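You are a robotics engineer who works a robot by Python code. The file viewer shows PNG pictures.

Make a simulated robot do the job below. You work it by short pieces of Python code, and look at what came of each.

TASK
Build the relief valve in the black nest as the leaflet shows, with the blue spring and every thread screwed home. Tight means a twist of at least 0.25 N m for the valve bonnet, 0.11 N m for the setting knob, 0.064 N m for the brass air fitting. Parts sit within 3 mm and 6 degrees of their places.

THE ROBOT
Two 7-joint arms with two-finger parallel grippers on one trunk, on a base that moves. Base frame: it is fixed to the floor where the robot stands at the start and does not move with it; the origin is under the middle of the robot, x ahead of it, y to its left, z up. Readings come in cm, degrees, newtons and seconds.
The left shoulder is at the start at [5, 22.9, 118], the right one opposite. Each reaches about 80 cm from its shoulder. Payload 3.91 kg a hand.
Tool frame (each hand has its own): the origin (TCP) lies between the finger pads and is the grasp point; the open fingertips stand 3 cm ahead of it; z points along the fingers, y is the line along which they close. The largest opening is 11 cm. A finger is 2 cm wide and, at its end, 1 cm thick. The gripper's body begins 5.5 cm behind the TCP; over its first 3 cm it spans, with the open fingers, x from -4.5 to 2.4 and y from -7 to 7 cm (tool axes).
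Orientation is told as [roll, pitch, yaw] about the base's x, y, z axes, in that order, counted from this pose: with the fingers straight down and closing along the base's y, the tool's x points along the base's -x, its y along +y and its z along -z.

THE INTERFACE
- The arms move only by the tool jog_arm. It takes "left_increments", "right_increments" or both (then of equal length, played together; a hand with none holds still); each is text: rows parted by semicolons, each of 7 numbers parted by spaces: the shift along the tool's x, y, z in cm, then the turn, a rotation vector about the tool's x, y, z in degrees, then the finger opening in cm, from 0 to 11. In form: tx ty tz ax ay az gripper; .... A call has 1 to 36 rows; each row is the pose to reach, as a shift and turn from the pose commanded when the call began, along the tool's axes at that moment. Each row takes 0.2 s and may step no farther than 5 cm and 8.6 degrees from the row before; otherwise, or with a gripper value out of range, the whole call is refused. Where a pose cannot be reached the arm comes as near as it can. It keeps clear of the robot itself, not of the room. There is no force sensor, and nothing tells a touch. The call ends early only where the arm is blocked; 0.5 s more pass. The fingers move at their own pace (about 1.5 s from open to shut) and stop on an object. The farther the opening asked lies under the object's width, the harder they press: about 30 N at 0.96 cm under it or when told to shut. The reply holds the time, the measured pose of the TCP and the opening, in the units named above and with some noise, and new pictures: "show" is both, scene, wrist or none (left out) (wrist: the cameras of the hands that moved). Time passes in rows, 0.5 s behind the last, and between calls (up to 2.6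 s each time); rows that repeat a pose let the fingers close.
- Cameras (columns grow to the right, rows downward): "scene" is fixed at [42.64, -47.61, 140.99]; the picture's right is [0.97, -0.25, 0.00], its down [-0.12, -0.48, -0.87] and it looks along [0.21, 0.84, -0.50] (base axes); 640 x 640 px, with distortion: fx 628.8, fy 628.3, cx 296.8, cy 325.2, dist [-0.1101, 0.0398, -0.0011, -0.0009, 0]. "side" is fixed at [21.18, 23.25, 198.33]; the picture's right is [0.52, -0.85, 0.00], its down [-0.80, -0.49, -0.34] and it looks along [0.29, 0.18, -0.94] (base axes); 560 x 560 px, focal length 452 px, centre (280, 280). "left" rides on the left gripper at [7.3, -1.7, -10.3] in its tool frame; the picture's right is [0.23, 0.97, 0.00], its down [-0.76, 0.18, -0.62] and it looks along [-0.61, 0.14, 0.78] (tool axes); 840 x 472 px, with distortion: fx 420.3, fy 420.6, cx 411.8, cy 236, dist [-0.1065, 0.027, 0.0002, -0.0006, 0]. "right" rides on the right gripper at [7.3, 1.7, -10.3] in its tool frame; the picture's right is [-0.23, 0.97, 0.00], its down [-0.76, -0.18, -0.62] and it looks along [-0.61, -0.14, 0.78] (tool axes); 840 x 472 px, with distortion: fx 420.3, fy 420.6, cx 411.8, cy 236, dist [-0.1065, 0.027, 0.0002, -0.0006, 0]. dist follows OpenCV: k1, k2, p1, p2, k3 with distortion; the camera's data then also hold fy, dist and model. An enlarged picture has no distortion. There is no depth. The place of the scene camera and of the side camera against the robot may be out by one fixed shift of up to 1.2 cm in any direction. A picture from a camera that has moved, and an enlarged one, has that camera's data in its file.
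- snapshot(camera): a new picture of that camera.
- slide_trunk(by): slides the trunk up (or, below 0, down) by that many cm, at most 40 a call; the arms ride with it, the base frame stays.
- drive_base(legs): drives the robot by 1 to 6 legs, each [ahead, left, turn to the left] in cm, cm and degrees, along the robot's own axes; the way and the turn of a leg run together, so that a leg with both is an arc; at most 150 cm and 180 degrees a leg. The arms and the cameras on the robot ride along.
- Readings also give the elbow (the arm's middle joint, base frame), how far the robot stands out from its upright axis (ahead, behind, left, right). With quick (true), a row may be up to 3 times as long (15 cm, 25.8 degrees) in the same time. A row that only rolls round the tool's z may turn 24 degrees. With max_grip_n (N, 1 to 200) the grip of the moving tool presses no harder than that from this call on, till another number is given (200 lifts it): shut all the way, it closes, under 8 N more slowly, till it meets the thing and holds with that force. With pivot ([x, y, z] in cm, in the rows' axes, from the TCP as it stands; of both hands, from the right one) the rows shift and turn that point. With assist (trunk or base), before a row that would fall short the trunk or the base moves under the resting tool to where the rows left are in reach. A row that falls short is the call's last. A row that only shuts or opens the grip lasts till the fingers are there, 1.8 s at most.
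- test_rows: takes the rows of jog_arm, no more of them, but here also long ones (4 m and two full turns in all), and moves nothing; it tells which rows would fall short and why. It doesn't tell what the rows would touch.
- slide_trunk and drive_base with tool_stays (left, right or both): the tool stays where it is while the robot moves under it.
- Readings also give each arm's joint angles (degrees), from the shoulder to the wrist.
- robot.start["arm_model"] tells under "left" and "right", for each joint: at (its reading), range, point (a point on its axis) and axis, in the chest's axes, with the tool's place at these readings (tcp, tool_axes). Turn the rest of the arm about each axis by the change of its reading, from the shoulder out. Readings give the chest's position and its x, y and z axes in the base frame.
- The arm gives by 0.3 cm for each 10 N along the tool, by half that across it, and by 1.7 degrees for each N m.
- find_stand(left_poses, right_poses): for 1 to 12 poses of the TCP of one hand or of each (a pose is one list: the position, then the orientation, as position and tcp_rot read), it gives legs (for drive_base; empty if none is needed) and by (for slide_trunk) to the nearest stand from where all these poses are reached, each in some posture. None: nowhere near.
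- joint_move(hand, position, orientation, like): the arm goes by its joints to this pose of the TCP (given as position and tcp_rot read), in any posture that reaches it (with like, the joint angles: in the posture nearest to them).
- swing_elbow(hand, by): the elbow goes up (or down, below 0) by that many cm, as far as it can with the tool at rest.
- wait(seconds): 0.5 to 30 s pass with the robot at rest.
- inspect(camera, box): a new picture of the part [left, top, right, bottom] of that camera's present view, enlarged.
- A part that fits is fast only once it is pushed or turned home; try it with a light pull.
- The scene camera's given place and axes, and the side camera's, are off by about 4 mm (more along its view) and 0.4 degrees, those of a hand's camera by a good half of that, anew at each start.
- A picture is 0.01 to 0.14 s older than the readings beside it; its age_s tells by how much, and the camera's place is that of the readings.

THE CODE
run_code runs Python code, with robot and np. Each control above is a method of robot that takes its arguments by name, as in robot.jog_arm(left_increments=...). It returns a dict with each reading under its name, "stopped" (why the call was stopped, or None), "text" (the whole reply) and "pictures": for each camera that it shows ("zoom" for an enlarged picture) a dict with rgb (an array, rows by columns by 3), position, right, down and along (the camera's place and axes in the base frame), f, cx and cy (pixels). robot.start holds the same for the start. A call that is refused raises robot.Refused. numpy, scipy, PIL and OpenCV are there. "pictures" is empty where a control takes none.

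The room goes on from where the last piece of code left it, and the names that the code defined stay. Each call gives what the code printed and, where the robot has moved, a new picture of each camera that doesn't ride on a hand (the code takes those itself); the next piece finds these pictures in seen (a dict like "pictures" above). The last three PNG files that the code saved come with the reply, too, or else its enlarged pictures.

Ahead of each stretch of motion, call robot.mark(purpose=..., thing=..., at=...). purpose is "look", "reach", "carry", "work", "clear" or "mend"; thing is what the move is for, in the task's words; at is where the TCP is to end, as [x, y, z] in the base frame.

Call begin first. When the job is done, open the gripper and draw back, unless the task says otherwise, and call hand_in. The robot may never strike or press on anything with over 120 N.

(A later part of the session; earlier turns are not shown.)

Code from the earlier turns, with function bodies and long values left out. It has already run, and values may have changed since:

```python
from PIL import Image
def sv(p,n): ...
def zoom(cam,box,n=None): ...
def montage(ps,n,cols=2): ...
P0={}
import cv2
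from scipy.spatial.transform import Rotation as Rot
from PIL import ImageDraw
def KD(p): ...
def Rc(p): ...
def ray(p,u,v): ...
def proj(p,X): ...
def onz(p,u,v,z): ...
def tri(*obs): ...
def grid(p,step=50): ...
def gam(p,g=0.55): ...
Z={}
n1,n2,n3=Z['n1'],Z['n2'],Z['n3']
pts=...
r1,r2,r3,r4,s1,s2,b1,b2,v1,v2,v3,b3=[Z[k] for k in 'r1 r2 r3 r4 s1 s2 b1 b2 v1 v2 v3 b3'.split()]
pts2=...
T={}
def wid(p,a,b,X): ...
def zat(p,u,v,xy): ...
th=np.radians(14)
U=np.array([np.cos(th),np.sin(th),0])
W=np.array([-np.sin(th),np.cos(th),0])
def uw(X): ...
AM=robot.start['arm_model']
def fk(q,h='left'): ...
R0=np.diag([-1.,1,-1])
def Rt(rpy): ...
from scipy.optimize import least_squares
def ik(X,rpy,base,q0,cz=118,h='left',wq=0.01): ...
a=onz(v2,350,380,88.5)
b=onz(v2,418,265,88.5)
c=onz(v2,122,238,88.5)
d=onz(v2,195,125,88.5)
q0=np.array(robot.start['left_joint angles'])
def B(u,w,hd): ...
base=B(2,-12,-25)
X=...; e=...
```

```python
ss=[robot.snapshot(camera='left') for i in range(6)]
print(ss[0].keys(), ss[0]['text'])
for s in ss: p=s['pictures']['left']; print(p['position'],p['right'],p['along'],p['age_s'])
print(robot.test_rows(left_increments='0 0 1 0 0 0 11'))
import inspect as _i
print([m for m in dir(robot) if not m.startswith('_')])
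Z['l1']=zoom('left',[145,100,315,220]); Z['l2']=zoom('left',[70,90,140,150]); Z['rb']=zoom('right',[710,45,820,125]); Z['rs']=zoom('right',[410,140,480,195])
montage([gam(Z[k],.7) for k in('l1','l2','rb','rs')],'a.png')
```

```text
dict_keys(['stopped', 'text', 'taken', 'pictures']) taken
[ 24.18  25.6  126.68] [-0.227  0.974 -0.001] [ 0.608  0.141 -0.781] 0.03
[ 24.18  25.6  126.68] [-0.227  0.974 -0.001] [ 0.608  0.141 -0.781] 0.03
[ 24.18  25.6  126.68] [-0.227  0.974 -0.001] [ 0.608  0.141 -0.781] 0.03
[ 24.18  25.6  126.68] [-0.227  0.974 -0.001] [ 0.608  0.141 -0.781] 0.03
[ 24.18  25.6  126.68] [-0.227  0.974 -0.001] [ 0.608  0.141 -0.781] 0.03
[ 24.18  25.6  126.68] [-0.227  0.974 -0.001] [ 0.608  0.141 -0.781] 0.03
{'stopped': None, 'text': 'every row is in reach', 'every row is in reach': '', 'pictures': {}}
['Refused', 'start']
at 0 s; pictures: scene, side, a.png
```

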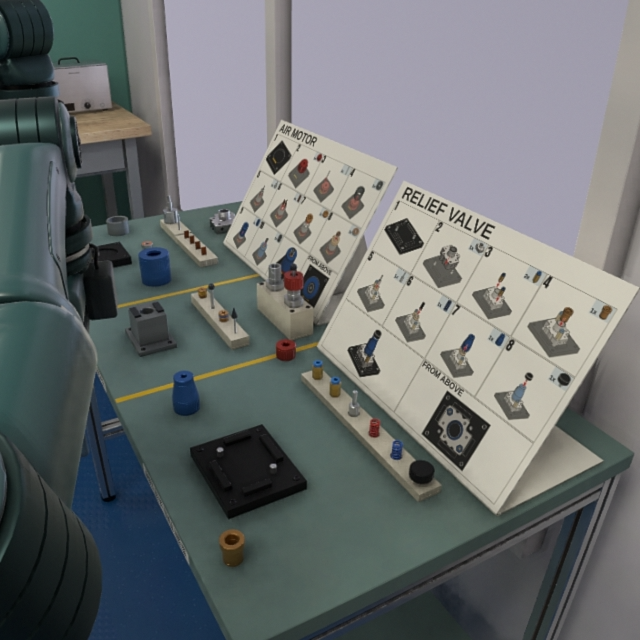

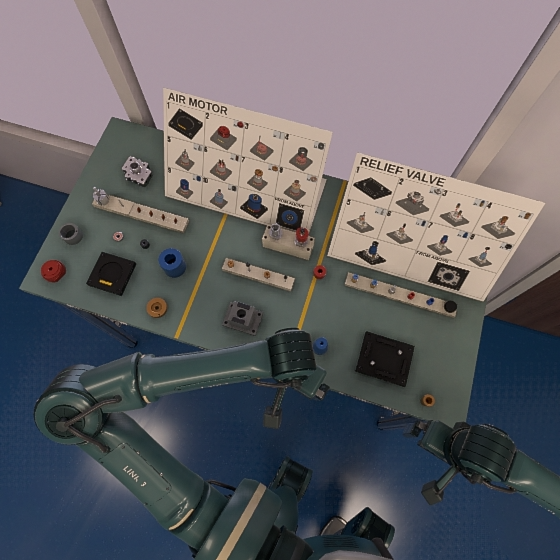

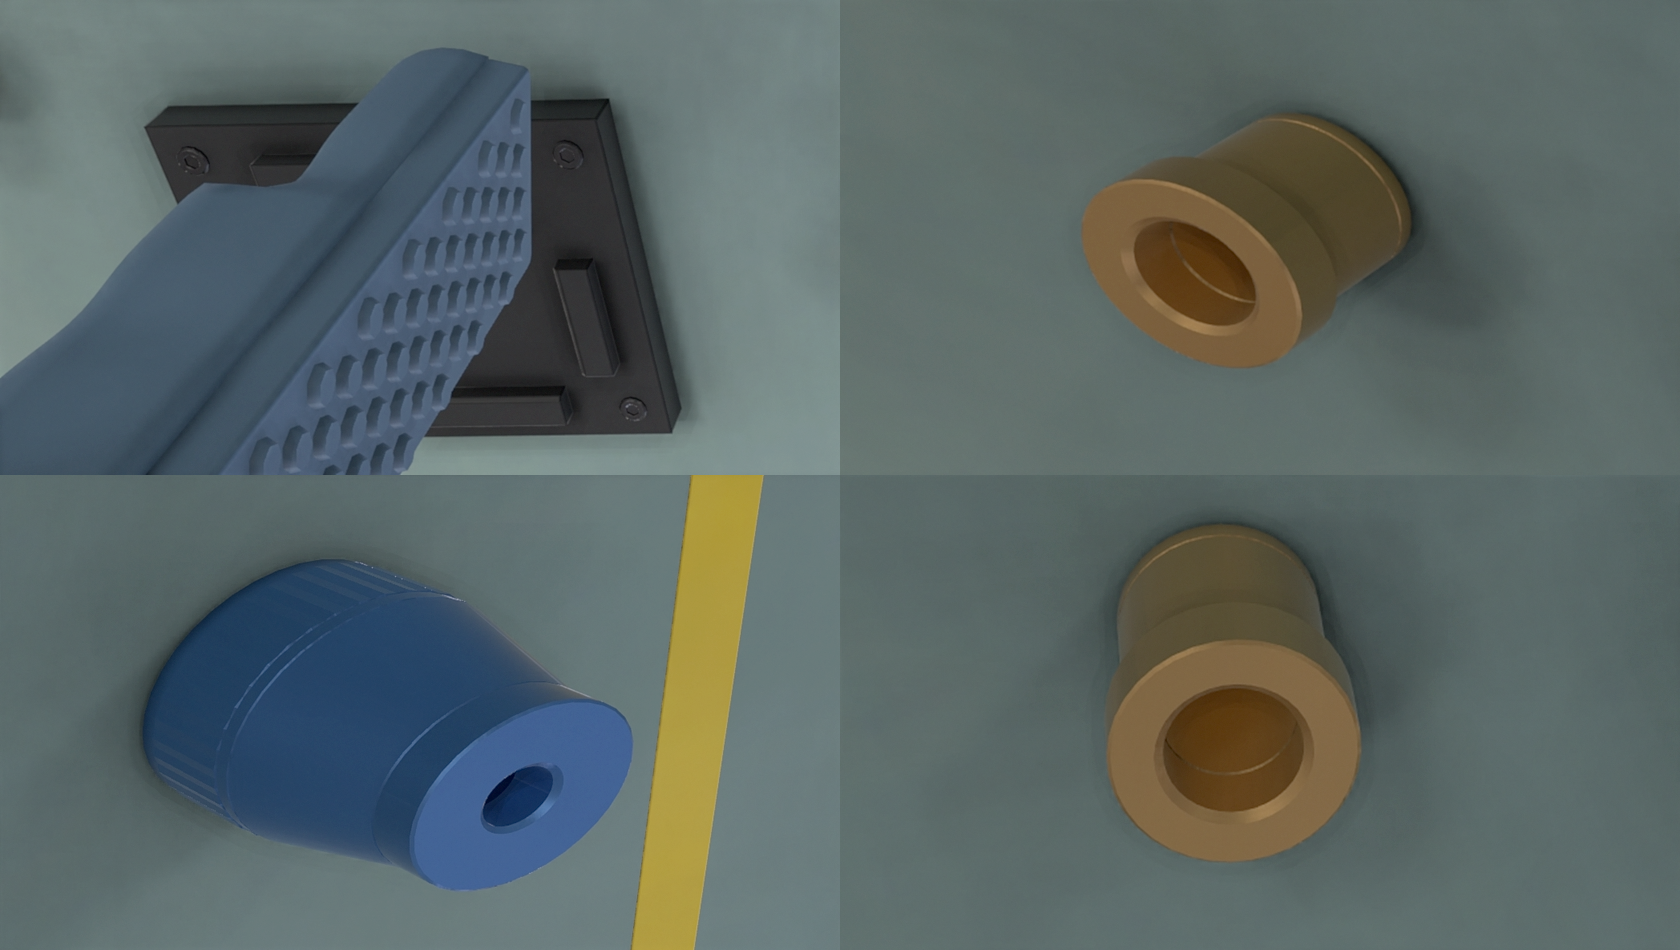

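```python
OBS=[]  # (name, pic, u, v, sigma_px)
def camof(p):
    if 'cam' in p: return p['cam']
    for c in ('scene','side','left','right'):
        if np.allclose(p['position'],P0[c]['position']): return c
def add(name,p,u,v,s=1.2): OBS.append((name,p,u,v,s))
for k,v in {**pts,**pts2}.items():
    if k in('hE','hF'): continue
    for o in v: add(k,*o,s=2.5 if k in('knob','hD') else 1.2)
l1,l2,rb,rs=[Z[k] for k in('l1','l2','rb','rs')]
add('NR',l1,145,127);add('NL',l1,596,119);add('FL',l1,672,433);add('sNR',l1,192,161);add('sNL',l1,567,155);add('sFL',l1,633,409);add('NRb',l1,168,106);add('NRb',n2,426,505,2)
add('seat',l2,352,272,2);add('seat',rs,394,274,2);add('bon',rb,522,322,2);add('hE',v2,347,202);add('hE',v3,281,335);add('hF',v2,165,225);add('hF',v3,544,271)
CAMS=['scene','side','left','right']; CAL={c:np.zeros(6) for c in CAMS}; POSEC={}
def pkey(p): return tuple(np.round(p['position'],2))
def corr(p,c6=None,pc=None):
    c=camof(p); c6=CAL[c] if c6 is None else c6
    if pc is None: pc=POSEC.get(pkey(p),np.zeros(6))
    R=Rc(p); u_,_,vt=np.linalg.svd(R); R=u_@vt
    R2=Rot.from_rotvec(np.radians(c6[3:]+pc[3:])).as_matrix()@R
    q=dict(p); q['cam']=c; q['position']=p['position']+R.T@c6[:3]+pc[:3]; q['right'],q['down'],q['along']=R2
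    return q
def BA(verbose=True,extra=None,sp=0.04,sr=0.05):
    global PT
    names=sorted({o[0] for o in OBS}); names=[n for n in names if sum(o[0]==n for o in OBS)>1]; obs=[o for o in OBS if o[0] in names]
    keys=sorted({pkey(o[1]) for o in obs if camof(o[1]) in('left','right')})
    X0=np.array([tri(*[(corr(o[1]),o[2],o[3]) for o in obs if o[0]==n])[0] for n in names])
    pre=[]
    for n,p,u,v,s in obs:
        K,D=KD(p); x=cv2.undistortPointsIter(np.array([[[u,v]]],float),K,D,None,None,(3,50,1e-9))[0,0]
        R=Rc(p);u_,_,vt=np.linalg.svd(R); c=camof(p)
        pre.append((names.index(n),CAMS.index(c),keys.index(pkey(p)) if c in('left','right') else len(keys),np.array(p['position']),u_@vt,x,p['f']/s))
    pi,ci,ki,po,RR,xx,ww=[np.array(a) for a in zip(*pre)]
    nk=len(keys)
    def f(x):
        C=x[:24].reshape(4,6); sh=x[24:27]; PC=np.vstack([x[27:27+6*nk].reshape(nk,6),np.zeros(6)]); X=x[27+6*nk:].reshape(-1,3)
        c=np.einsum('nij,nj->ni',RR,X[pi]-po-PC[ki,:3])-C[ci,:3]
        c=Rot.from_rotvec(np.radians(C[ci,3:]+PC[ki,3:])).apply(c)
        r=((c[:,:2]/c[:,2:]-xx)*ww[:,None]).ravel()
        pr=[]
        for i in (0,1): pr+=[(C[i,:3]-Rc(P0[CAMS[i]])@sh)/[.25,.25,.4],C[i,3:]/.25]
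        for i in (2,3): pr+=[C[i,:3]/.16,C[i,3:]/.15]
        pr+=[sh/.6,(PC[:-1]/[sp,sp,sp,sr,sr,sr]).ravel()]
        if extra: pr.append(extra(dict(zip(names,X)),C))
        return np.concatenate([r]+pr)
    x0=np.r_[np.concatenate([CAL[c] for c in CAMS]),np.zeros(3+6*nk),X0.ravel()]
    s=least_squares(f,x0,loss='soft_l1',f_scale=2.5); x=s.x
    for i,c in enumerate(CAMS): CAL[c]=x[6*i:6*i+6]
    for i,k in enumerate(keys): POSEC[k]=x[27+6*i:33+6*i]
    PT=dict(zip(names,x[27+6*nk:].reshape(-1,3)))
    sd=np.sqrt(np.diag(np.linalg.inv(s.jac.T@s.jac)))
    r=s.fun[:2*len(obs)].reshape(-1,2)
    if verbose:
        print('rms',np.sqrt((r**2).mean()),'shift',x[24:27])
        for i,c in enumerate(CAMS): print(c,CAL[c],sd[6*i:6*i+6])
        for o,e in zip(obs,r):
            if np.abs(e).max()>2.5: print('  big',o[0],camof(o[1]),o[2:4],e)
    return dict(zip(names,sd[27+6*nk:].reshape(-1,3)))
def flat(X,C):
    r=[(X[k][2]-X['NL'][2])/.02 for k in('NR','FL','FR')]+[(X[k][2]-X['hA'][2])/.03 for k in('hB','hC','hD','hE','hF')]
    r+=[(X['rackNL'][2]-X[k][2])/.03 for k in('rackNR','rackFR')]
    return np.array(r)
OBS=[o for o in OBS if o[0] not in('hE','hF')]
add('hE',v2,347,202);add('hE',v3,281,335);add('hF',v2,165,225);add('hF',v3,544,271)
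sd=BA(extra=flat)
for k in PT: print(k,PT[k],uw(PT[k]),sd[k])
```

```text
rms 0.38134370227159864 shift [-0.261 -0.559 -0.6  ]
scene [-0.109  0.994 -0.218  0.09  -0.231  0.144] [0.226 0.189 0.286 0.095 0.117 0.115]
side [ 0.334  0.702  0.243 -0.108  0.     0.124] [0.261 0.284 0.367 0.145 0.134 0.094]
left [-0.07  -0.026 -0.055 -0.143  0.037 -0.096] [0.137 0.13  0.121 0.124 0.097 0.094]
right [ 0.134  0.03   0.007  0.029 -0.085  0.041] [0.138 0.129 0.123 0.125 0.137 0.104]
FL [54.801 17.942 86.127] [57.514  4.151 86.127] [0.185 0.144 0.216]
FR [57.818  5.91  86.128] [57.531 -8.253 86.128] [0.194 0.147 0.215]
NL [44.712 15.406 86.129] [47.111  4.132 86.129] [0.156 0.137 0.215]
NR [47.746  3.386 86.135] [47.147 -8.265 86.135] [0.164 0.144 0.215]
NRb [47.752  3.351 84.767] [47.145 -8.3   84.767] [0.165 0.145 0.221]
blue [70.149  7.664 88.015] [69.919 -9.534 88.015] [0.236 0.155 0.218]
bon [45.258 25.864 90.36 ] [50.171 14.146 90.36 ] [0.157 0.145 0.201]
fit1 [65.237 27.131 88.655] [69.863 10.543 88.655] [0.222 0.164 0.216]
fit2 [66.473 22.257 88.639] [69.882  5.514 88.639] [0.225 0.157 0.215]
hA [59.833 92.575 87.035] [80.452 75.35  87.035] [0.271 0.494 0.294]
hB [59.148 96.841 87.039] [80.819 79.655 87.039] [0.273 0.524 0.296]
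hC [62.424 92.954 87.03 ] [83.057 75.091 87.03 ] [0.282 0.496 0.293]
hD [63.374 99.36  87.036] [85.529 81.077 87.036] [0.297 0.545 0.296]
hE [64.053 95.092 87.037] [85.155 76.771 87.037] [0.294 0.513 0.296]
hF [60.76  98.975 87.036] [82.9   81.336 87.036] [0.283 0.539 0.296]
knob [71.359  2.825 87.835] [ 69.923 -14.522  87.835] [0.246 0.17  0.233]
neck [61.611 95.936 88.992] [82.99  78.181 88.992] [0.281 0.517 0.287]
pinFR [54.208  8.409 87.19 ] [54.633 -4.955 87.19 ] [0.182 0.144 0.215]
pinNL [48.307 12.933 87.243] [50.     0.862 87.243] [0.166 0.141 0.215]
pop [67.693 17.375 89.749] [69.885  0.483 89.749] [0.227 0.153 0.21 ]
rackFR [73.514  1.225 85.924] [ 71.626 -16.596  85.924] [0.251 0.162 0.226]
rackNL [63.107 28.615 85.929] [68.155 12.498 85.929] [0.217 0.169 0.225]
rackNR [70.207  0.383 85.936] [ 68.214 -16.612  85.936] [0.238 0.16  0.226]
red [68.911 12.52  88.063] [69.893 -4.523 88.063] [0.232 0.153 0.217]
sFL [54.076 16.765 86.259] [56.525  3.185 86.259] [0.183 0.143 0.219]
sFR [56.645  6.622 86.238] [56.565 -7.278 86.238] [0.19  0.146 0.219]
sNL [45.886 14.691 86.281] [48.078  3.154 86.281] [0.16  0.138 0.216]
sNR [48.433  4.565 86.258] [48.099 -7.288 86.258] [0.166 0.143 0.215]
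seat [47.293 -2.431 87.901] [ 45.3   -13.8    87.901] [0.162 0.152 0.207]
at 0 s; pictures: none, as the robot has not moved
```

```python
LOG=[]; LAST=robot.start
def rd(r,show=True):
    global LAST
    LAST=r; LOG.append({k:v for k,v in r.items() if k not in('pictures','text')})
    if show: print('t',r['clock'],'pos',r['left_position'],'rot',r['left_tcp_rot'],'open',r['left_opening'],'q',r['left_joint angles'],'stop',r['stopped'])
    return r
def leg_to(x,y,h):
    bx,by,bh=LAST['robot x, y, heading']; t=np.radians(h-bh); c,s=np.cos(np.radians(bh)),np.sin(np.radians(bh))
    d=np.array([[c,s],[-s,c]])@np.array([x-bx,y-by])
    V=np.eye(2) if abs(t)<1e-4 else np.array([[np.sin(t),-(1-np.cos(t))],[1-np.cos(t),np.sin(t)]])/t
    a=np.linalg.solve(V,d); return [round(float(a[0]),1),round(float(a[1]),1),round(float(h-bh),1)]
leg=leg_to(-0.5,58.5,-22); print(leg)
robot.mark(purpose='reach',thing='valve body',at=[61.6,95.9,88.6])
r=rd(robot.drive_base(legs=[leg])); print(r['text'])
```

```text
[-11.7, 57.8, -22.0]
t 5.7 pos [38.46, 72.82, 116.41] rot [0.1, 0.0, -21.6] open 11.01 q [-14.2, 120.6, 40.1, 124.3, -52.8, 90.6, -130.9] stop None
clock: 5.7
left_position: [38.46, 72.82, 116.41]
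left_tcp_rot: [0.1, 0.0, -21.6]
left_opening: 11.01
left_joint angles: [-14.2, 120.6, 40.1, 124.3, -52.8, 90.6, -130.9]
left_elbow: [26.98, 100.68, 133.89]
right_position: [31.02, 43.55, 111.0]
right_tcp_rot: [-0.1, 0.0, -21.6]
right_opening: 11.0
right_joint angles: [98.4, 20.3, -75.9, 110.1, -76.5, 103.0, -87.7]
right_elbow: [19.66, 16.65, 122.64]
trunk travel left (down, up): [-40.0, 10.3]
robot x, y, heading: [-0.59, 58.91, -21.7]
stands out: [40.9, 29.5, 56.2, 37.8]
chest position: [-0.71, 58.95, 117.89]
chest axes: [[0.9303, -0.3667, -0.0002], [0.3667, 0.9303, 0.0001], [0.0002, -0.0001, 1.0]]
at 6 s; pictures: scene, side
```

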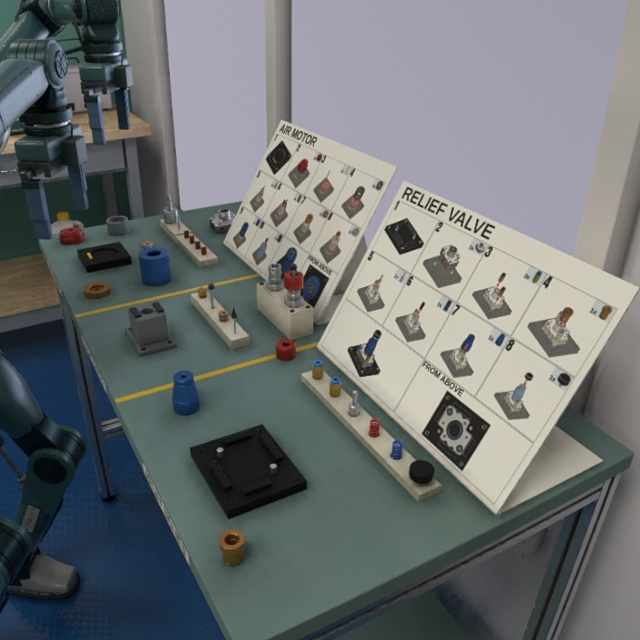

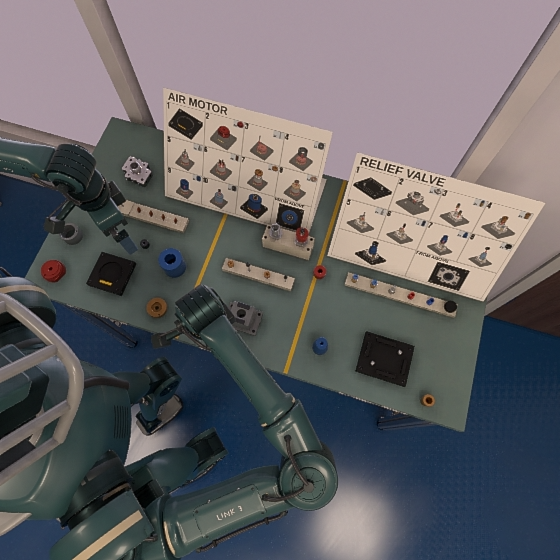

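```python
def mpose(r=None):
    r=r or LAST; return np.array(r['left_position'],float),Rt(r['left_tcp_rot'])
CMD={'p':mpose()[0],'R':Rt([0.05,0,-21.65]),'g':11.0}
def yawof(R): return Rot.from_matrix(R@R0.T).as_euler('xyz',degrees=True)
def rows_from(poses):
    out=[]
    for p,R,g in poses:
        t=CMD['R'].T@(p-CMD['p']); a=np.degrees(Rot.from_matrix(CMD['R'].T@R).as_rotvec())
        out.append([*t,*a,g])
    return out
def txt(rows): return '; '.join(' '.join('%.3f'%v for v in r) for r in rows)
def path(wps,v=3.5,w=8.0,smooth=True,nmin=2,gfrac=(0,1)):
    """wps: list of (pos, dyaw cumulative from now, opening); returns list of poses, eased, corners rounded"""
    P=[np.r_[CMD['p'],0,CMD['g']]]+[np.r_[p,dy,g] for p,dy,g in wps]; P=np.array(P,float)
    L=np.array([max(np.linalg.norm(b[:3]-a[:3])/v,abs(b[3]-a[3])/w,1e-6) for a,b in zip(P[:-1],P[1:])]); S=np.r_[0,np.cumsum(L)]
    n=max(nmin,int(np.ceil(S[-1]))+(1 if smooth else 0))
    if smooth and n>=3: st=np.ones(n); st[0]=.6; st[-1]=.4
    else: st=np.ones(n)
    s=np.cumsum(st)/st.sum()*S[-1]
    return np.array([[np.interp(x,S,P[:,j]) for j in range(5)] for x in s])
def play(Q,level=True,test=False,hold=0,show=None,quiet=False,**kw):
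    y0=yawof(CMD['R']); poses=[]
    for i,q in enumerate(Q):
        k=1-(i+1)/len(Q) if level else 1
        poses.append((q[:3],Rt([y0[0]*k,y0[1]*k,y0[2]+q[3]]),q[4]))
    poses+= [poses[-1]]*hold
    rows=rows_from(poses)
    # unwrap rotation vectors past 180 degrees
    for i,(r_,q) in enumerate(zip(rows,list(Q)+[Q[-1]]*hold)):
        a=np.array(r_[3:6]); n=np.linalg.norm(a)
        if abs(q[3])>170 and n>1e-6 and a[2]*(-q[3])<0: rows[i][3:6]=list(a/n*(n-360))
    if test: return robot.test_rows(left_increments=txt(rows))['text']
    if show: kw['show']=show
    r=robot.jog_arm(left_increments=txt(rows),**kw)
    CMD['p'],CMD['R'],CMD['g']=poses[-1][0].copy(),poses[-1][1],poses[-1][2]
    rd(r,not quiet); LOG[-1]['cmd']=np.r_[CMD['p'],yawof(CMD['R'])]
    if not quiet: print('   err',mpose()[0]-CMD['p'],np.degrees(Rot.from_matrix(mpose()[1]@CMD['R'].T).as_rotvec()))
    if r['stopped']: print('STOPPED',r['text'])
    return r
def dyaw(y,near=0):
    d=y-yawof(CMD['R'])[2]; return (d-near+180)%360-180+near
def snap(c='left'):
    p=robot.snapshot(camera=c)['pictures'][c]; p['cam']=c; return p
def zoom(cam,box,n=None):
    p=robot.inspect(camera=cam,box=[int(round(b)) for b in box])['pictures']['zoom']; p['cam']=cam
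    if n: sv(p,n)
    return p
def zat3(cam,X,half):
    p=snap(cam); u,v=proj(corr(p),X)[0]; H,Wd=p['rgb'].shape[:2]; hw=half*Wd/H
    u=np.clip(u,hw,Wd-hw); v=np.clip(v,half,H-half)
    return zoom(cam,[u-hw,v-half,u+hw,v+half])
sv(snap(),'a.png')
Q=path([([60,95.7,101],dyaw(8.6),11),([61.6,95.9,96.5],dyaw(8.6),11)])
print(Q, play(Q,test=True))
print(play(path([([60,95.7,101],dyaw(8.6),11),([61.6,95.9,88.3],dyaw(8.6),11)]),test=True))
Z['v4']=zat3('left',PT['neck'],40); sv(Z['v4'],'b.png')
```

```text
[[ 39.684  74.12  115.534   1.719  11.   ]
 [ 41.724  76.287 114.075   4.584  11.   ]
 [ 43.764  78.454 112.615   7.449  11.   ]
 [ 45.805  80.621 111.156  10.314  11.   ]
 [ 47.845  82.789 109.696  13.18   11.   ]
 [ 49.885  84.956 108.236  16.045  11.   ]
 [ 51.925  87.123 106.777  18.91   11.   ]
 [ 53.965  89.29  105.317  21.775  11.   ]
 [ 56.005  91.457 103.858  24.64   11.   ]
 [ 58.046  93.624 102.398  27.505  11.   ]
 [ 60.047  95.706 100.869  30.25   11.   ]
 [ 61.156  95.845  97.748  30.25   11.   ]
 [ 61.6    95.9    96.5    30.25   11.   ]] every row is in reach
every row is in reach
at 6 s; pictures: scene, side, a.png, b.png
```

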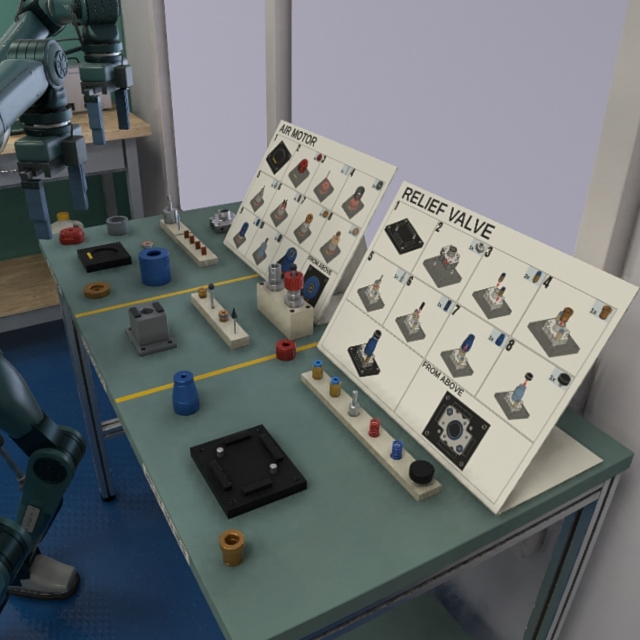

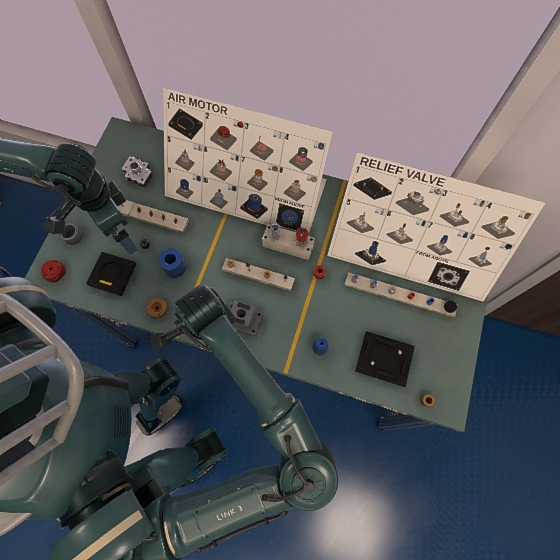

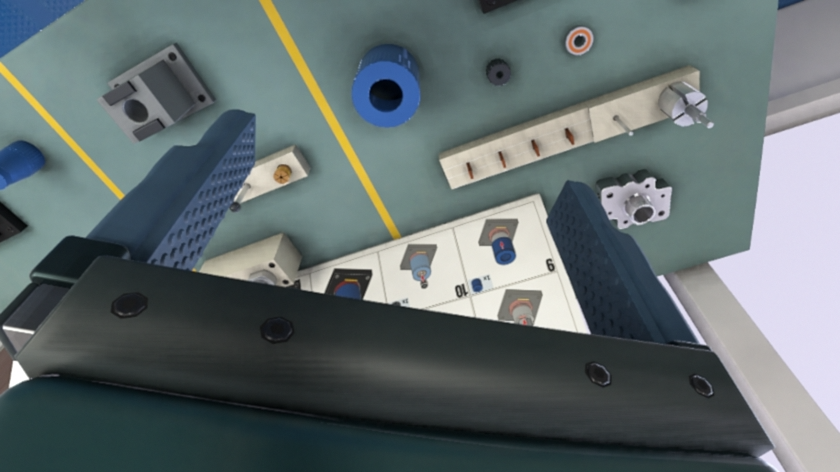

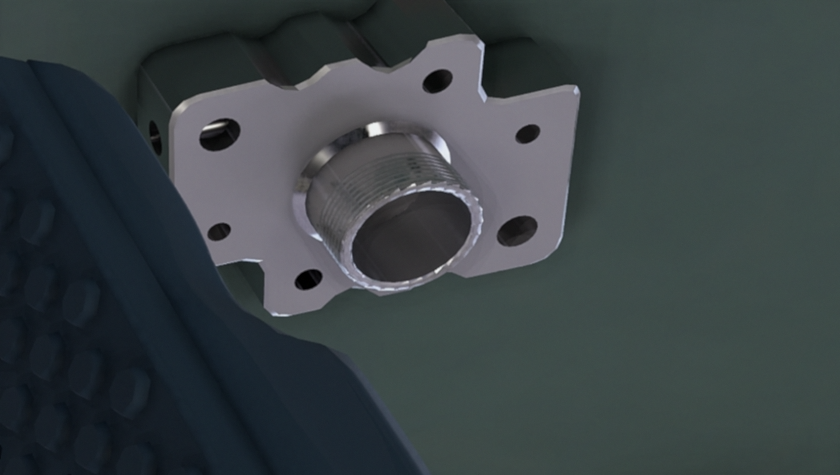

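```python
v4=Z['v4']
for n,u,v in [('hA',219.5,134),('hB',437.5,81),('hC',219,232),('hD',517,231),('hE',308.5,279),('hF',527.5,133),('neck',412,237)]: add(n,v4,u,v,1.5)
sd=BA(extra=flat)
for k in ('neck','hA','hB','hC','hD','hE','hF'): print(k,PT[k],sd[k])
c=PT['neck']
robot.mark(purpose='reach',thing='valve body',at=[float(c[0]),float(c[1]),88.6])
r=play(path([([c[0]-1.5,c[1],101],dyaw(8.6),10),([c[0],c[1],94.5],dyaw(8.6),10)]))
sv(snap(),'a.png'); Z['v5']=zat3('left',PT['neck']-[0,0,1.5],80); sv(Z['v5'],'b.png')
```

```text
rms 0.3750089841082121 shift [-0.241 -0.578 -0.57 ]
scene [-0.07   0.99  -0.235  0.092 -0.212  0.155] [0.21  0.182 0.205 0.09  0.098 0.112]
side [ 0.352  0.685  0.166 -0.112  0.035  0.145] [0.239 0.28  0.187 0.126 0.108 0.079]
left [-0.046 -0.02  -0.056 -0.143  0.017 -0.079] [0.127 0.128 0.121 0.121 0.09  0.087]
right [ 0.147  0.026  0.011  0.03  -0.095  0.057] [0.135 0.128 0.121 0.124 0.135 0.098]
neck [61.621 96.115 88.928] [0.168 0.183 0.2  ]
hA [59.83  92.716 86.983] [0.162 0.176 0.2  ]
hB [59.144 96.989 86.987] [0.166 0.185 0.202]
hC [62.425 93.089 86.982] [0.165 0.177 0.2  ]
hD [63.371 99.507 86.984] [0.175 0.193 0.203]
hE [64.053 95.238 86.984] [0.17  0.182 0.202]
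hF [60.759 99.134 86.982] [0.171 0.191 0.204]
t 8.8 pos [61.78, 96.18, 94.58] rot [-0.2, -0.1, 8.5] open 10.1 q [-54.6, 114.7, 25.1, 68.5, -63.0, 67.0, -160.6] stop None
   err [0.159 0.065 0.08 ] [-0.183 -0.129 -0.1  ]
at 9 s; pictures: scene, side, a.png, b.png
```

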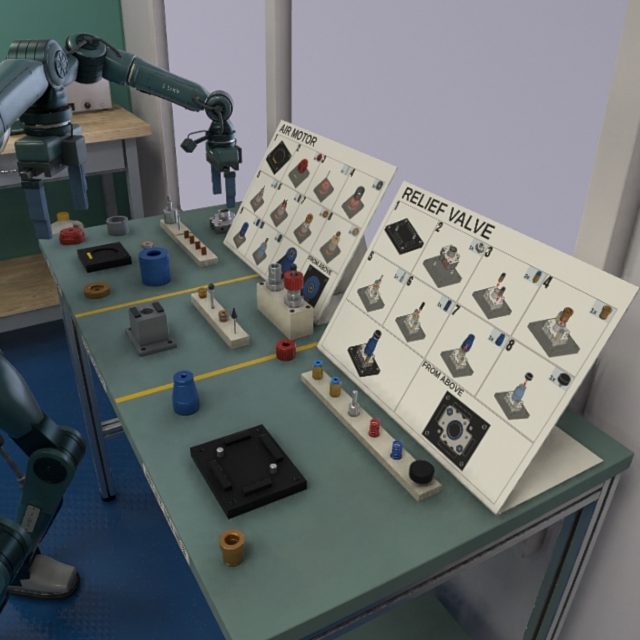

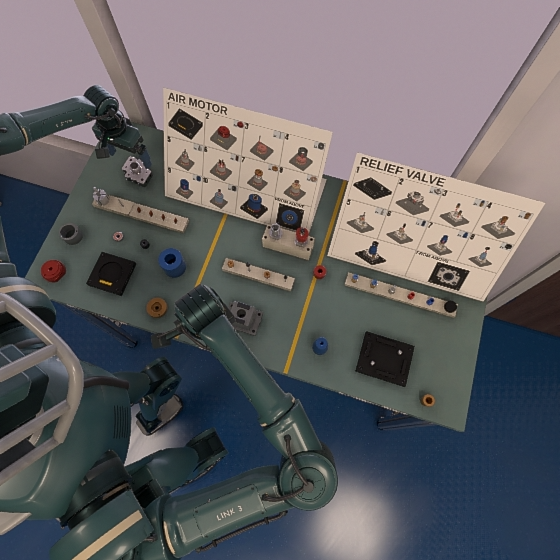

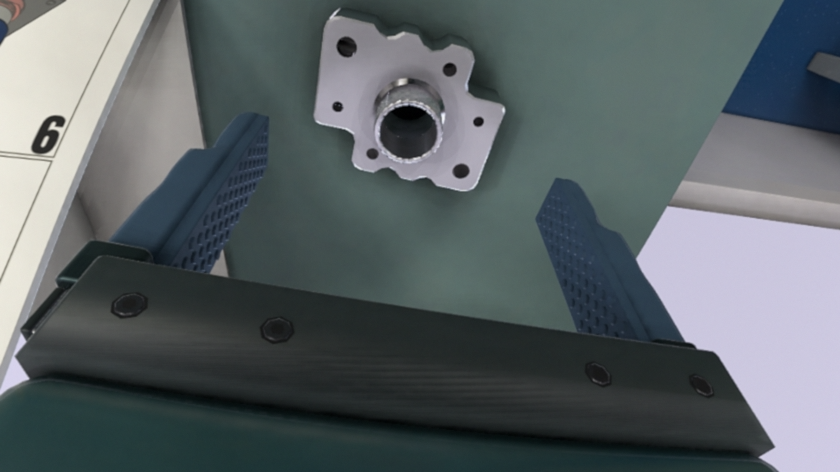

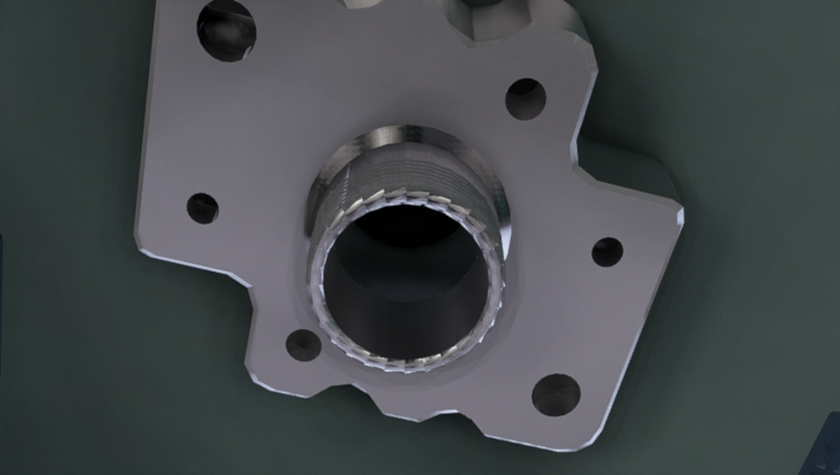

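```python
v5=Z['v5']
for n,u,v in [('hA',226.5,30),('hB',525.5,99),('hC',203,208.5),('hD',556,395),('hE',303.5,345.5),('hF',607.5,252),('neck',405.5,282.5)]: add(n,v5,u,v,1.2)
sd=BA(extra=flat)
for k in ('neck','hA','hB','hC','hD','hE','hF'): print(k,PT[k],sd[k])
def ortho(p,c,z,half,yaw=0,n=800,tick=1.0,g=0.8):
    """view from above: image up = direction yaw, image left = +90deg"""
    a=np.array([np.cos(np.radians(yaw)),np.sin(np.radians(yaw))]); b=np.array([-a[1],a[0]])
    s=(0.5-(np.arange(n)+.5)/n)*2*half; A,Bb=np.meshgrid(s,s,indexing='ij')
    X=np.c_[np.array(c[:2])+A.reshape(-1,1)*a+Bb.reshape(-1,1)*b,np.full(n*n,z)]
    uv=fproj(p,X).reshape(n,n,2).astype(np.float32)
    im=Image.fromarray(gam(cv2.remap(p['rgb'],uv[...,0],uv[...,1],cv2.INTER_CUBIC),g)); d=ImageDraw.Draw(im)
    if tick:
        for i in np.arange(-np.floor(half/tick),np.floor(half/tick)+1)*tick:
            for j in np.arange(-np.floor(half/tick),np.floor(half/tick)+1)*tick:
                y=(0.5-i/2/half)*n-.5;x=(0.5-j/2/half)*n-.5; k=8 if i==0 and j==0 else 3
                d.line([x-k,y,x+k,y],fill=(255,0,0));d.line([x,y-k,x,y+k],fill=(255,0,0))
    return np.array(im)
def fproj(p,X):
    c=(X-p['position'])@Rc(p).T; x=c[:,0]/c[:,2];y=c[:,1]/c[:,2]; K,D=KD(p); r2=x*x+y*y; k=1+D[0]*r2+D[1]*r2*r2
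    xd=x*k+2*D[2]*x*y+D[3]*(r2+2*x*x); yd=y*k+D[2]*(r2+2*y*y)+2*D[3]*x*y
    return np.c_[K[0,0]*xd+K[0,2],K[1,1]*yd+K[1,2]]
Z['v6']=zoom('left',[230,0,600,210]); cen=(PT['hA']+PT['hD'])/2; print(cen,(PT['hB']+PT['hE'])/2,(PT['hC']+PT['hF'])/2)
Image.fromarray(ortho(corr(Z['v6']),cen,cen[2]-0.05,5,8.6,1000)).save('a.png')
ncen=np.mean([PT[k] for k in('NL','NR','FL','FR')],0); print(ncen,uw(ncen))
montage([ortho(corr(n1),ncen,ncen[2]+.65,6.5,14.2,780,g=.5),ortho(corr(n2),ncen,ncen[2]+.65,6.5,14.2,780,g=.5)],'b.png')
```

```text
rms 0.38865871143079317 shift [-0.214 -0.476 -0.587]
scene [-0.079  0.93  -0.163  0.104 -0.254  0.139] [0.203 0.175 0.185 0.069 0.08  0.107]
side [ 0.277  0.61   0.288 -0.109 -0.032  0.107] [0.229 0.27  0.149 0.119 0.097 0.06 ]
left [-0.012  0.049  0.003 -0.114  0.089 -0.115] [0.11  0.12  0.113 0.097 0.067 0.076]
right [ 0.189  0.065  0.036  0.047 -0.095  0.023] [0.131 0.124 0.119 0.124 0.133 0.09 ]
neck [61.708 95.977 88.984] [0.119 0.115 0.145]
hA [59.943 92.602 87.037] [0.116 0.114 0.143]
hB [59.256 96.861 87.043] [0.117 0.115 0.145]
hC [62.532 92.97  87.038] [0.118 0.114 0.142]
hD [63.473 99.371 87.039] [0.123 0.118 0.147]
hE [64.162 95.115 87.039] [0.121 0.116 0.144]
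hF [60.882 99.014 87.032] [0.12  0.117 0.147]
[61.708 95.987 87.038] [61.709 95.988 87.041] [61.707 95.992 87.035]
[51.345 10.712 86.146] [52.411 -2.028 86.146]
at 9 s; pictures: a.png, b.png
```

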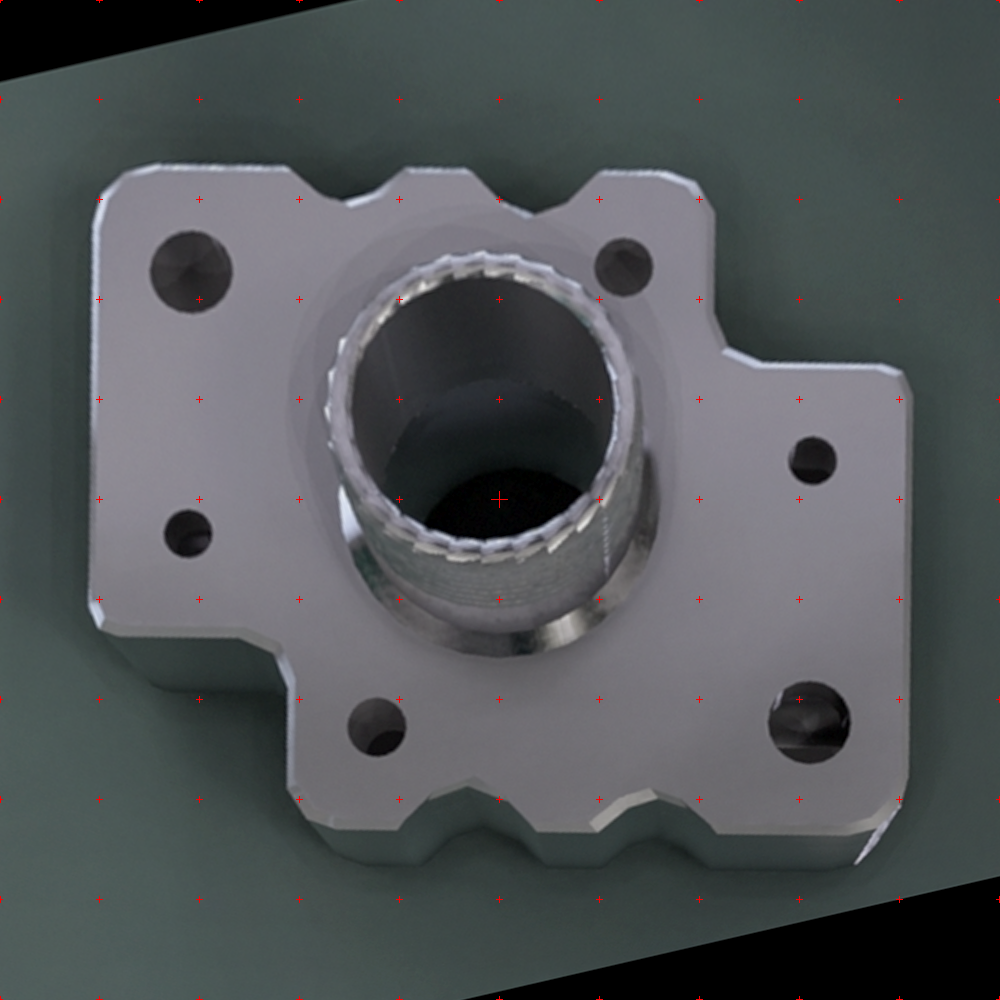

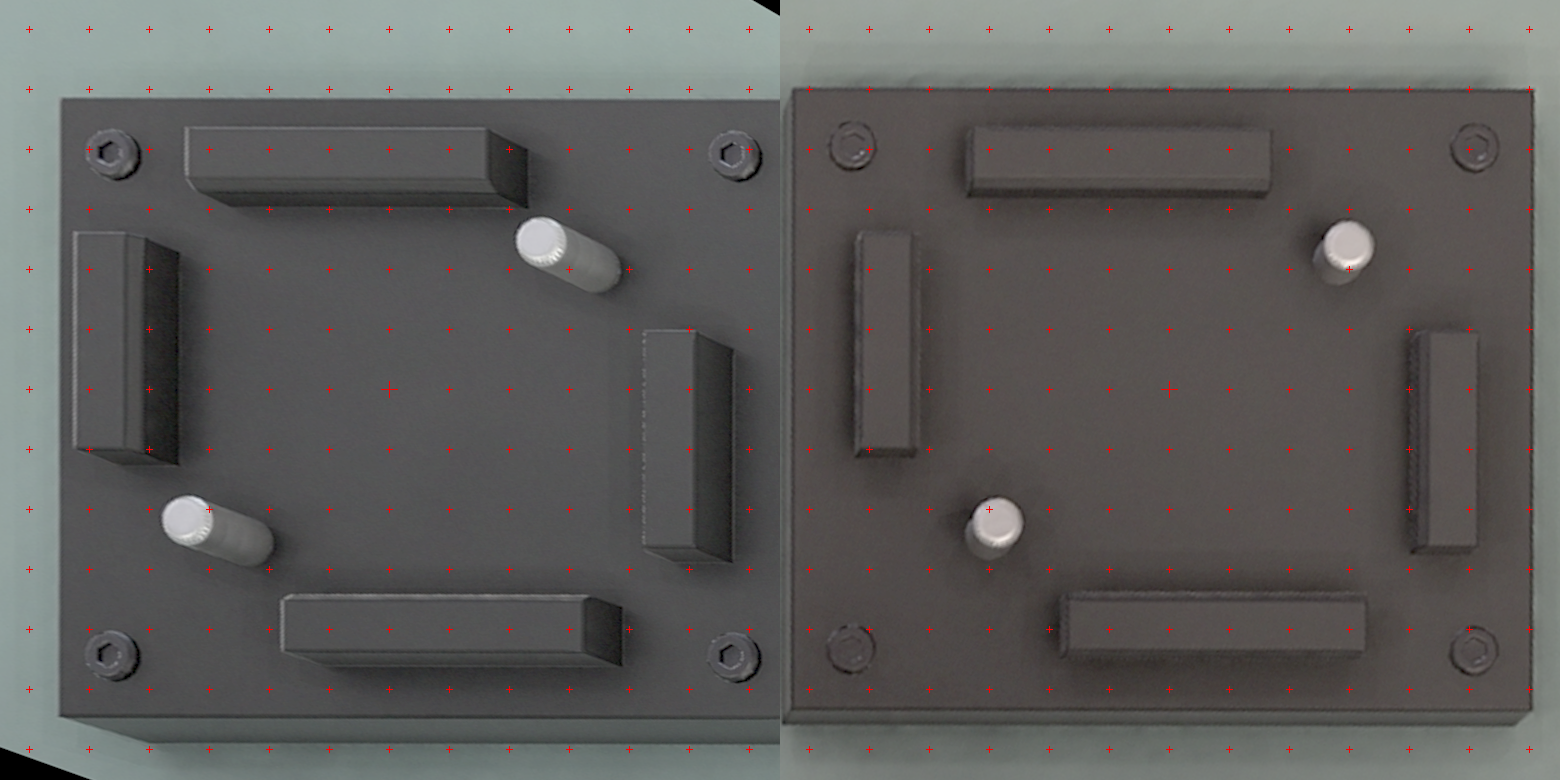

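```python
r=play(path([([61.60,95.95,88.72],dyaw(8.05),10)],v=2.5))
def grip(g,n=None,**kw):
    k={} if n is None else {'max_grip_n':n}
    return play(np.array([[*CMD['p'],0,g]]),level=False,**k,**kw)
r=grip(0,45)
sv(snap(),'a.png'); Z['v7']=zoom('left',[220,20,620,245]); sv(Z['v7'],'b.png'); GB0=LAST
sv(zoom('scene',[190,175,260,245]),'c.png')
```

```text
t 10.0 pos [61.71, 96.03, 88.93] rot [-0.1, 0.1, 8.1] open 10.1 q [-65.6, 116.8, 26.6, 65.9, -59.3, 59.0, -162.7] stop None
   err [0.11 0.08 0.21] [-0.113  0.085  0.05 ]
t 11.2 pos [61.74, 96.03, 88.94] rot [-0.1, 0.0, 8.1] open 8.16 q [-65.6, 116.8, 26.6, 65.8, -59.2, 59.0, -162.7] stop None
   err [0.14 0.08 0.22] [-0.099 -0.014  0.05 ]
at 11 s; pictures: scene, side, a.png, b.png, c.png
```

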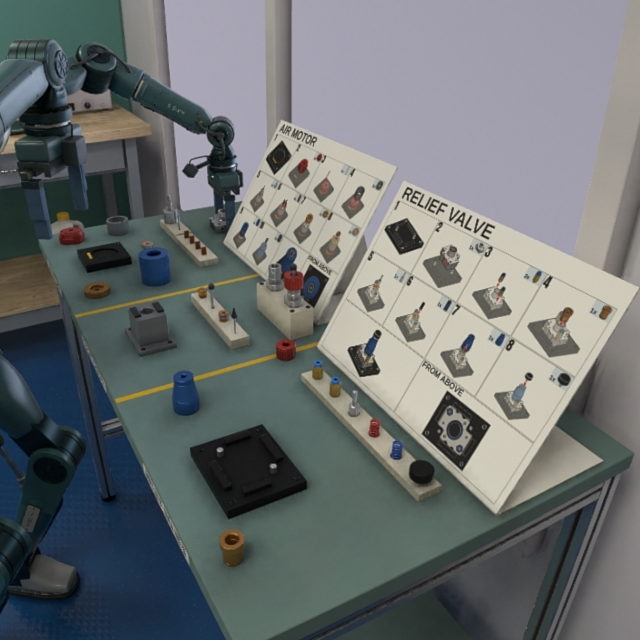

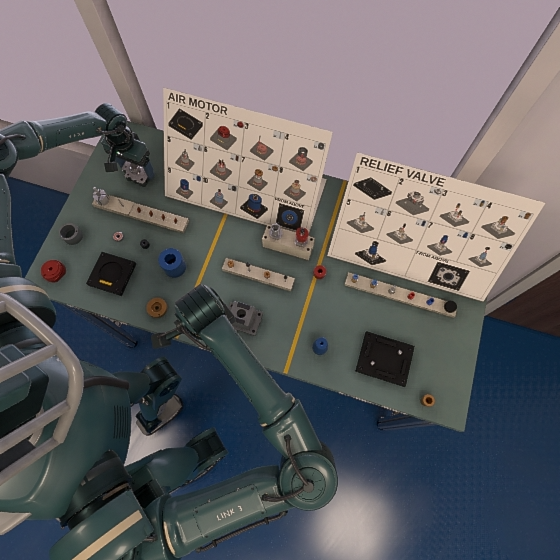

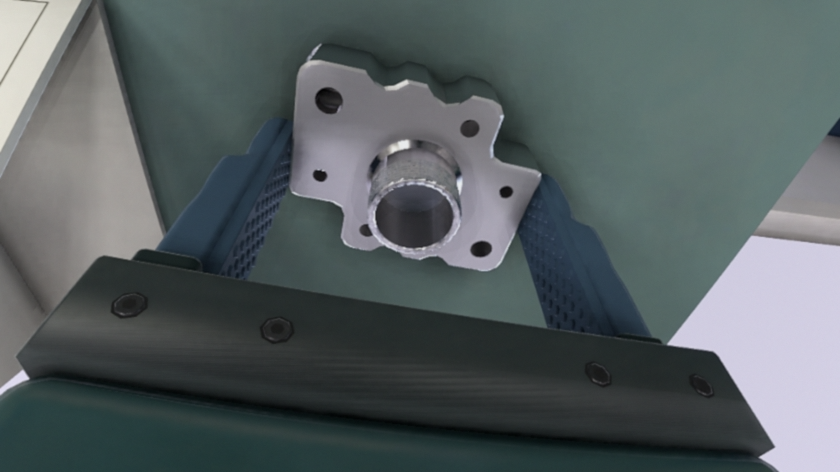

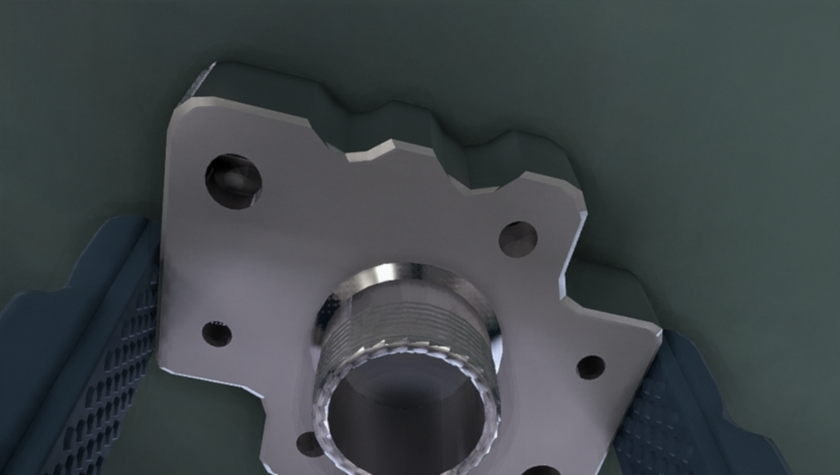

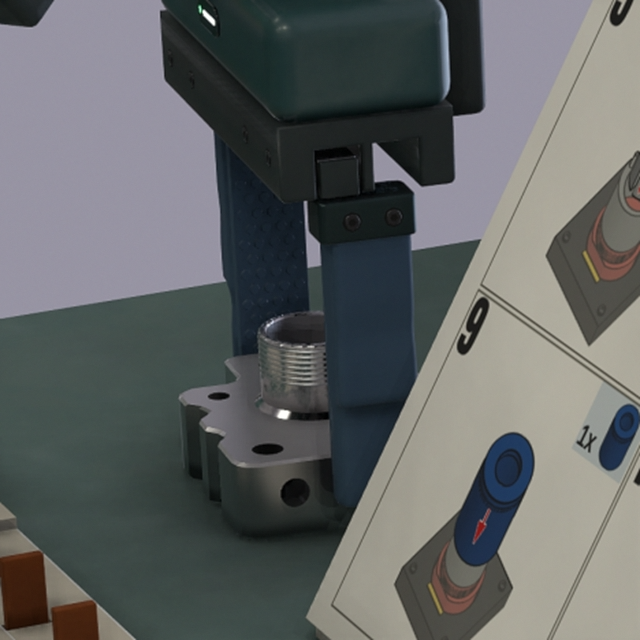

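```python
robot.mark(purpose='carry',thing='valve body',at=[51.3,10.7,90.3])
Q=path([([60.8,95.8,97.5],0,0),([57,93,101.5],2,0),([45.8,81.2,102],dyaw(14.15),0)],v=3.2)
print(play(Q,test=True))
r=play(Q)
Z['v8']=zoom('left',[220,20,620,245]); print(np.abs(Z['v8']['rgb'][170:200,220:250].astype(int)-Z['v7']['rgb'][170:200,220:250]).mean()); sv(Z['v8'],'a.png')
if not r['stopped'] and r['left_opening']>7.9:
    leg=leg_to(5.5,-11.6,LAST['robot x, y, heading'][2]); print(leg)
    r=rd(robot.drive_base(legs=[leg])); print(r['text'])
    sv(snap(),'b.png')
```

```text
every row is in reach
t 13.8 pos [45.81, 81.24, 101.97] rot [0.1, -0.3, 14.2] open 8.16 q [-17.1, 105.4, 14.7, 120.8, -79.1, 79.9, -110.2] stop None
   err [ 0.01  0.04 -0.03] [ 0.17  -0.266  0.05 ]
6.3751851851851855
[31.7, -63.3, 0.0]
t 19.9 pos [52.17, 10.77, 101.97] rot [0.0, -0.2, 14.4] open 8.16 q [-17.2, 105.5, 14.8, 120.6, -78.9, 79.9, -110.3] stop None
clock: 19.9
left_position: [52.17, 10.77, 101.97]
left_tcp_rot: [0.0, -0.2, 14.4]
left_opening: 8.16
left_joint angles: [-17.2, 105.5, 14.8, 120.6, -78.9, 79.9, -110.3]
left_elbow: [33.87, 34.18, 125.92]
right_position: [37.58, -26.81, 111.2]
right_tcp_rot: [0.0, 0.1, -21.3]
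right_opening: 11.0
right_joint angles: [98.3, 20.3, -76.0, 110.1, -76.6, 102.9, -87.7]
right_elbow: [26.22, -53.72, 122.71]
trunk travel left (down, up): [-40.1, 10.2]
robot x, y, heading: [5.77, -11.43, -21.2]
stands out: [40.9, 29.5, 59.7, 37.7]
chest position: [5.76, -11.61, 118.01]
chest axes: [[0.9317, -0.3633, -0.0001], [0.3633, 0.9317, -0.0005], [0.0003, 0.0004, 1.0]]
at 20 s; pictures: scene, side, a.png, b.png
```

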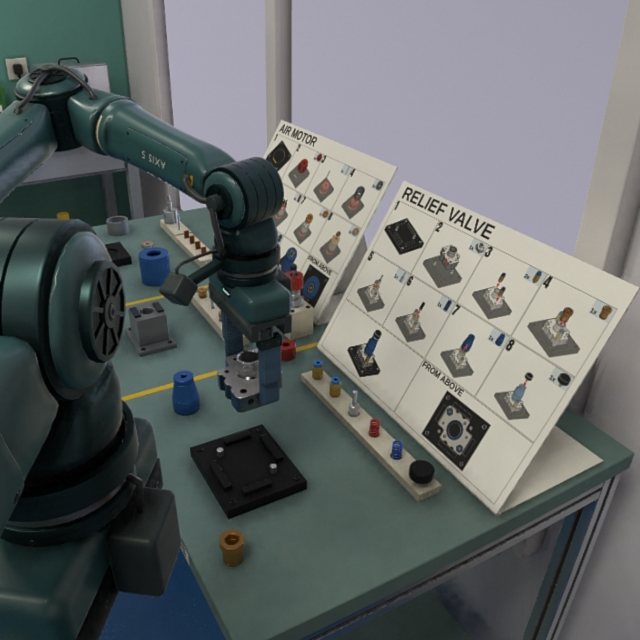

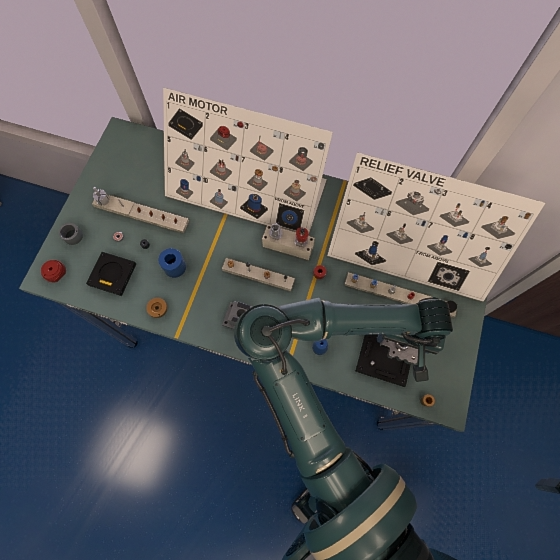

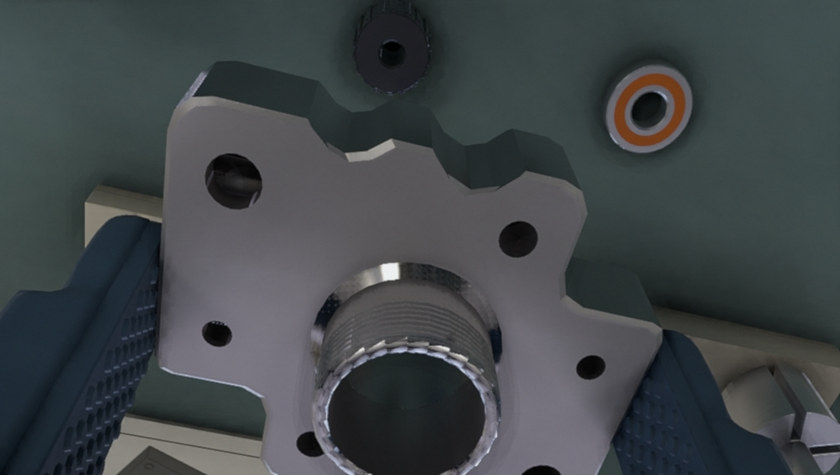

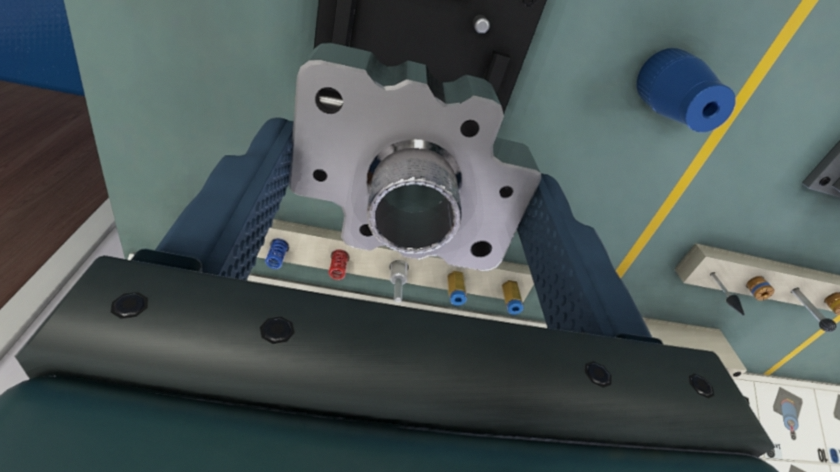

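```python
CMD['p']=mpose()[0]; CMD['R']=Rt([0,-0.1,14.5])
Z['a1']=zoom('left',[400,0,580,100]); Z['a2']=zoom('left',[630,35,810,135]); Z['a3']=zoom('left',[420,255,540,325]); Z['a4']=zoom('left',[255,225,420,315])
montage([gam(Z[k],.7) for k in('a1','a2','a3','a4')],'a.png')
Z['a5']=zoom('scene',[205,335,295,425]); Z['a6']=zoom('side',[370,325,430,385]); Z['a7']=zoom('left',[220,50,620,275])
montage([gam(Z[k],.7) for k in('a5','a6')],'b.png'); sv(Z['a7'],'c.png')
```

```text
at 20 s; pictures: a.png, b.png, c.png
```

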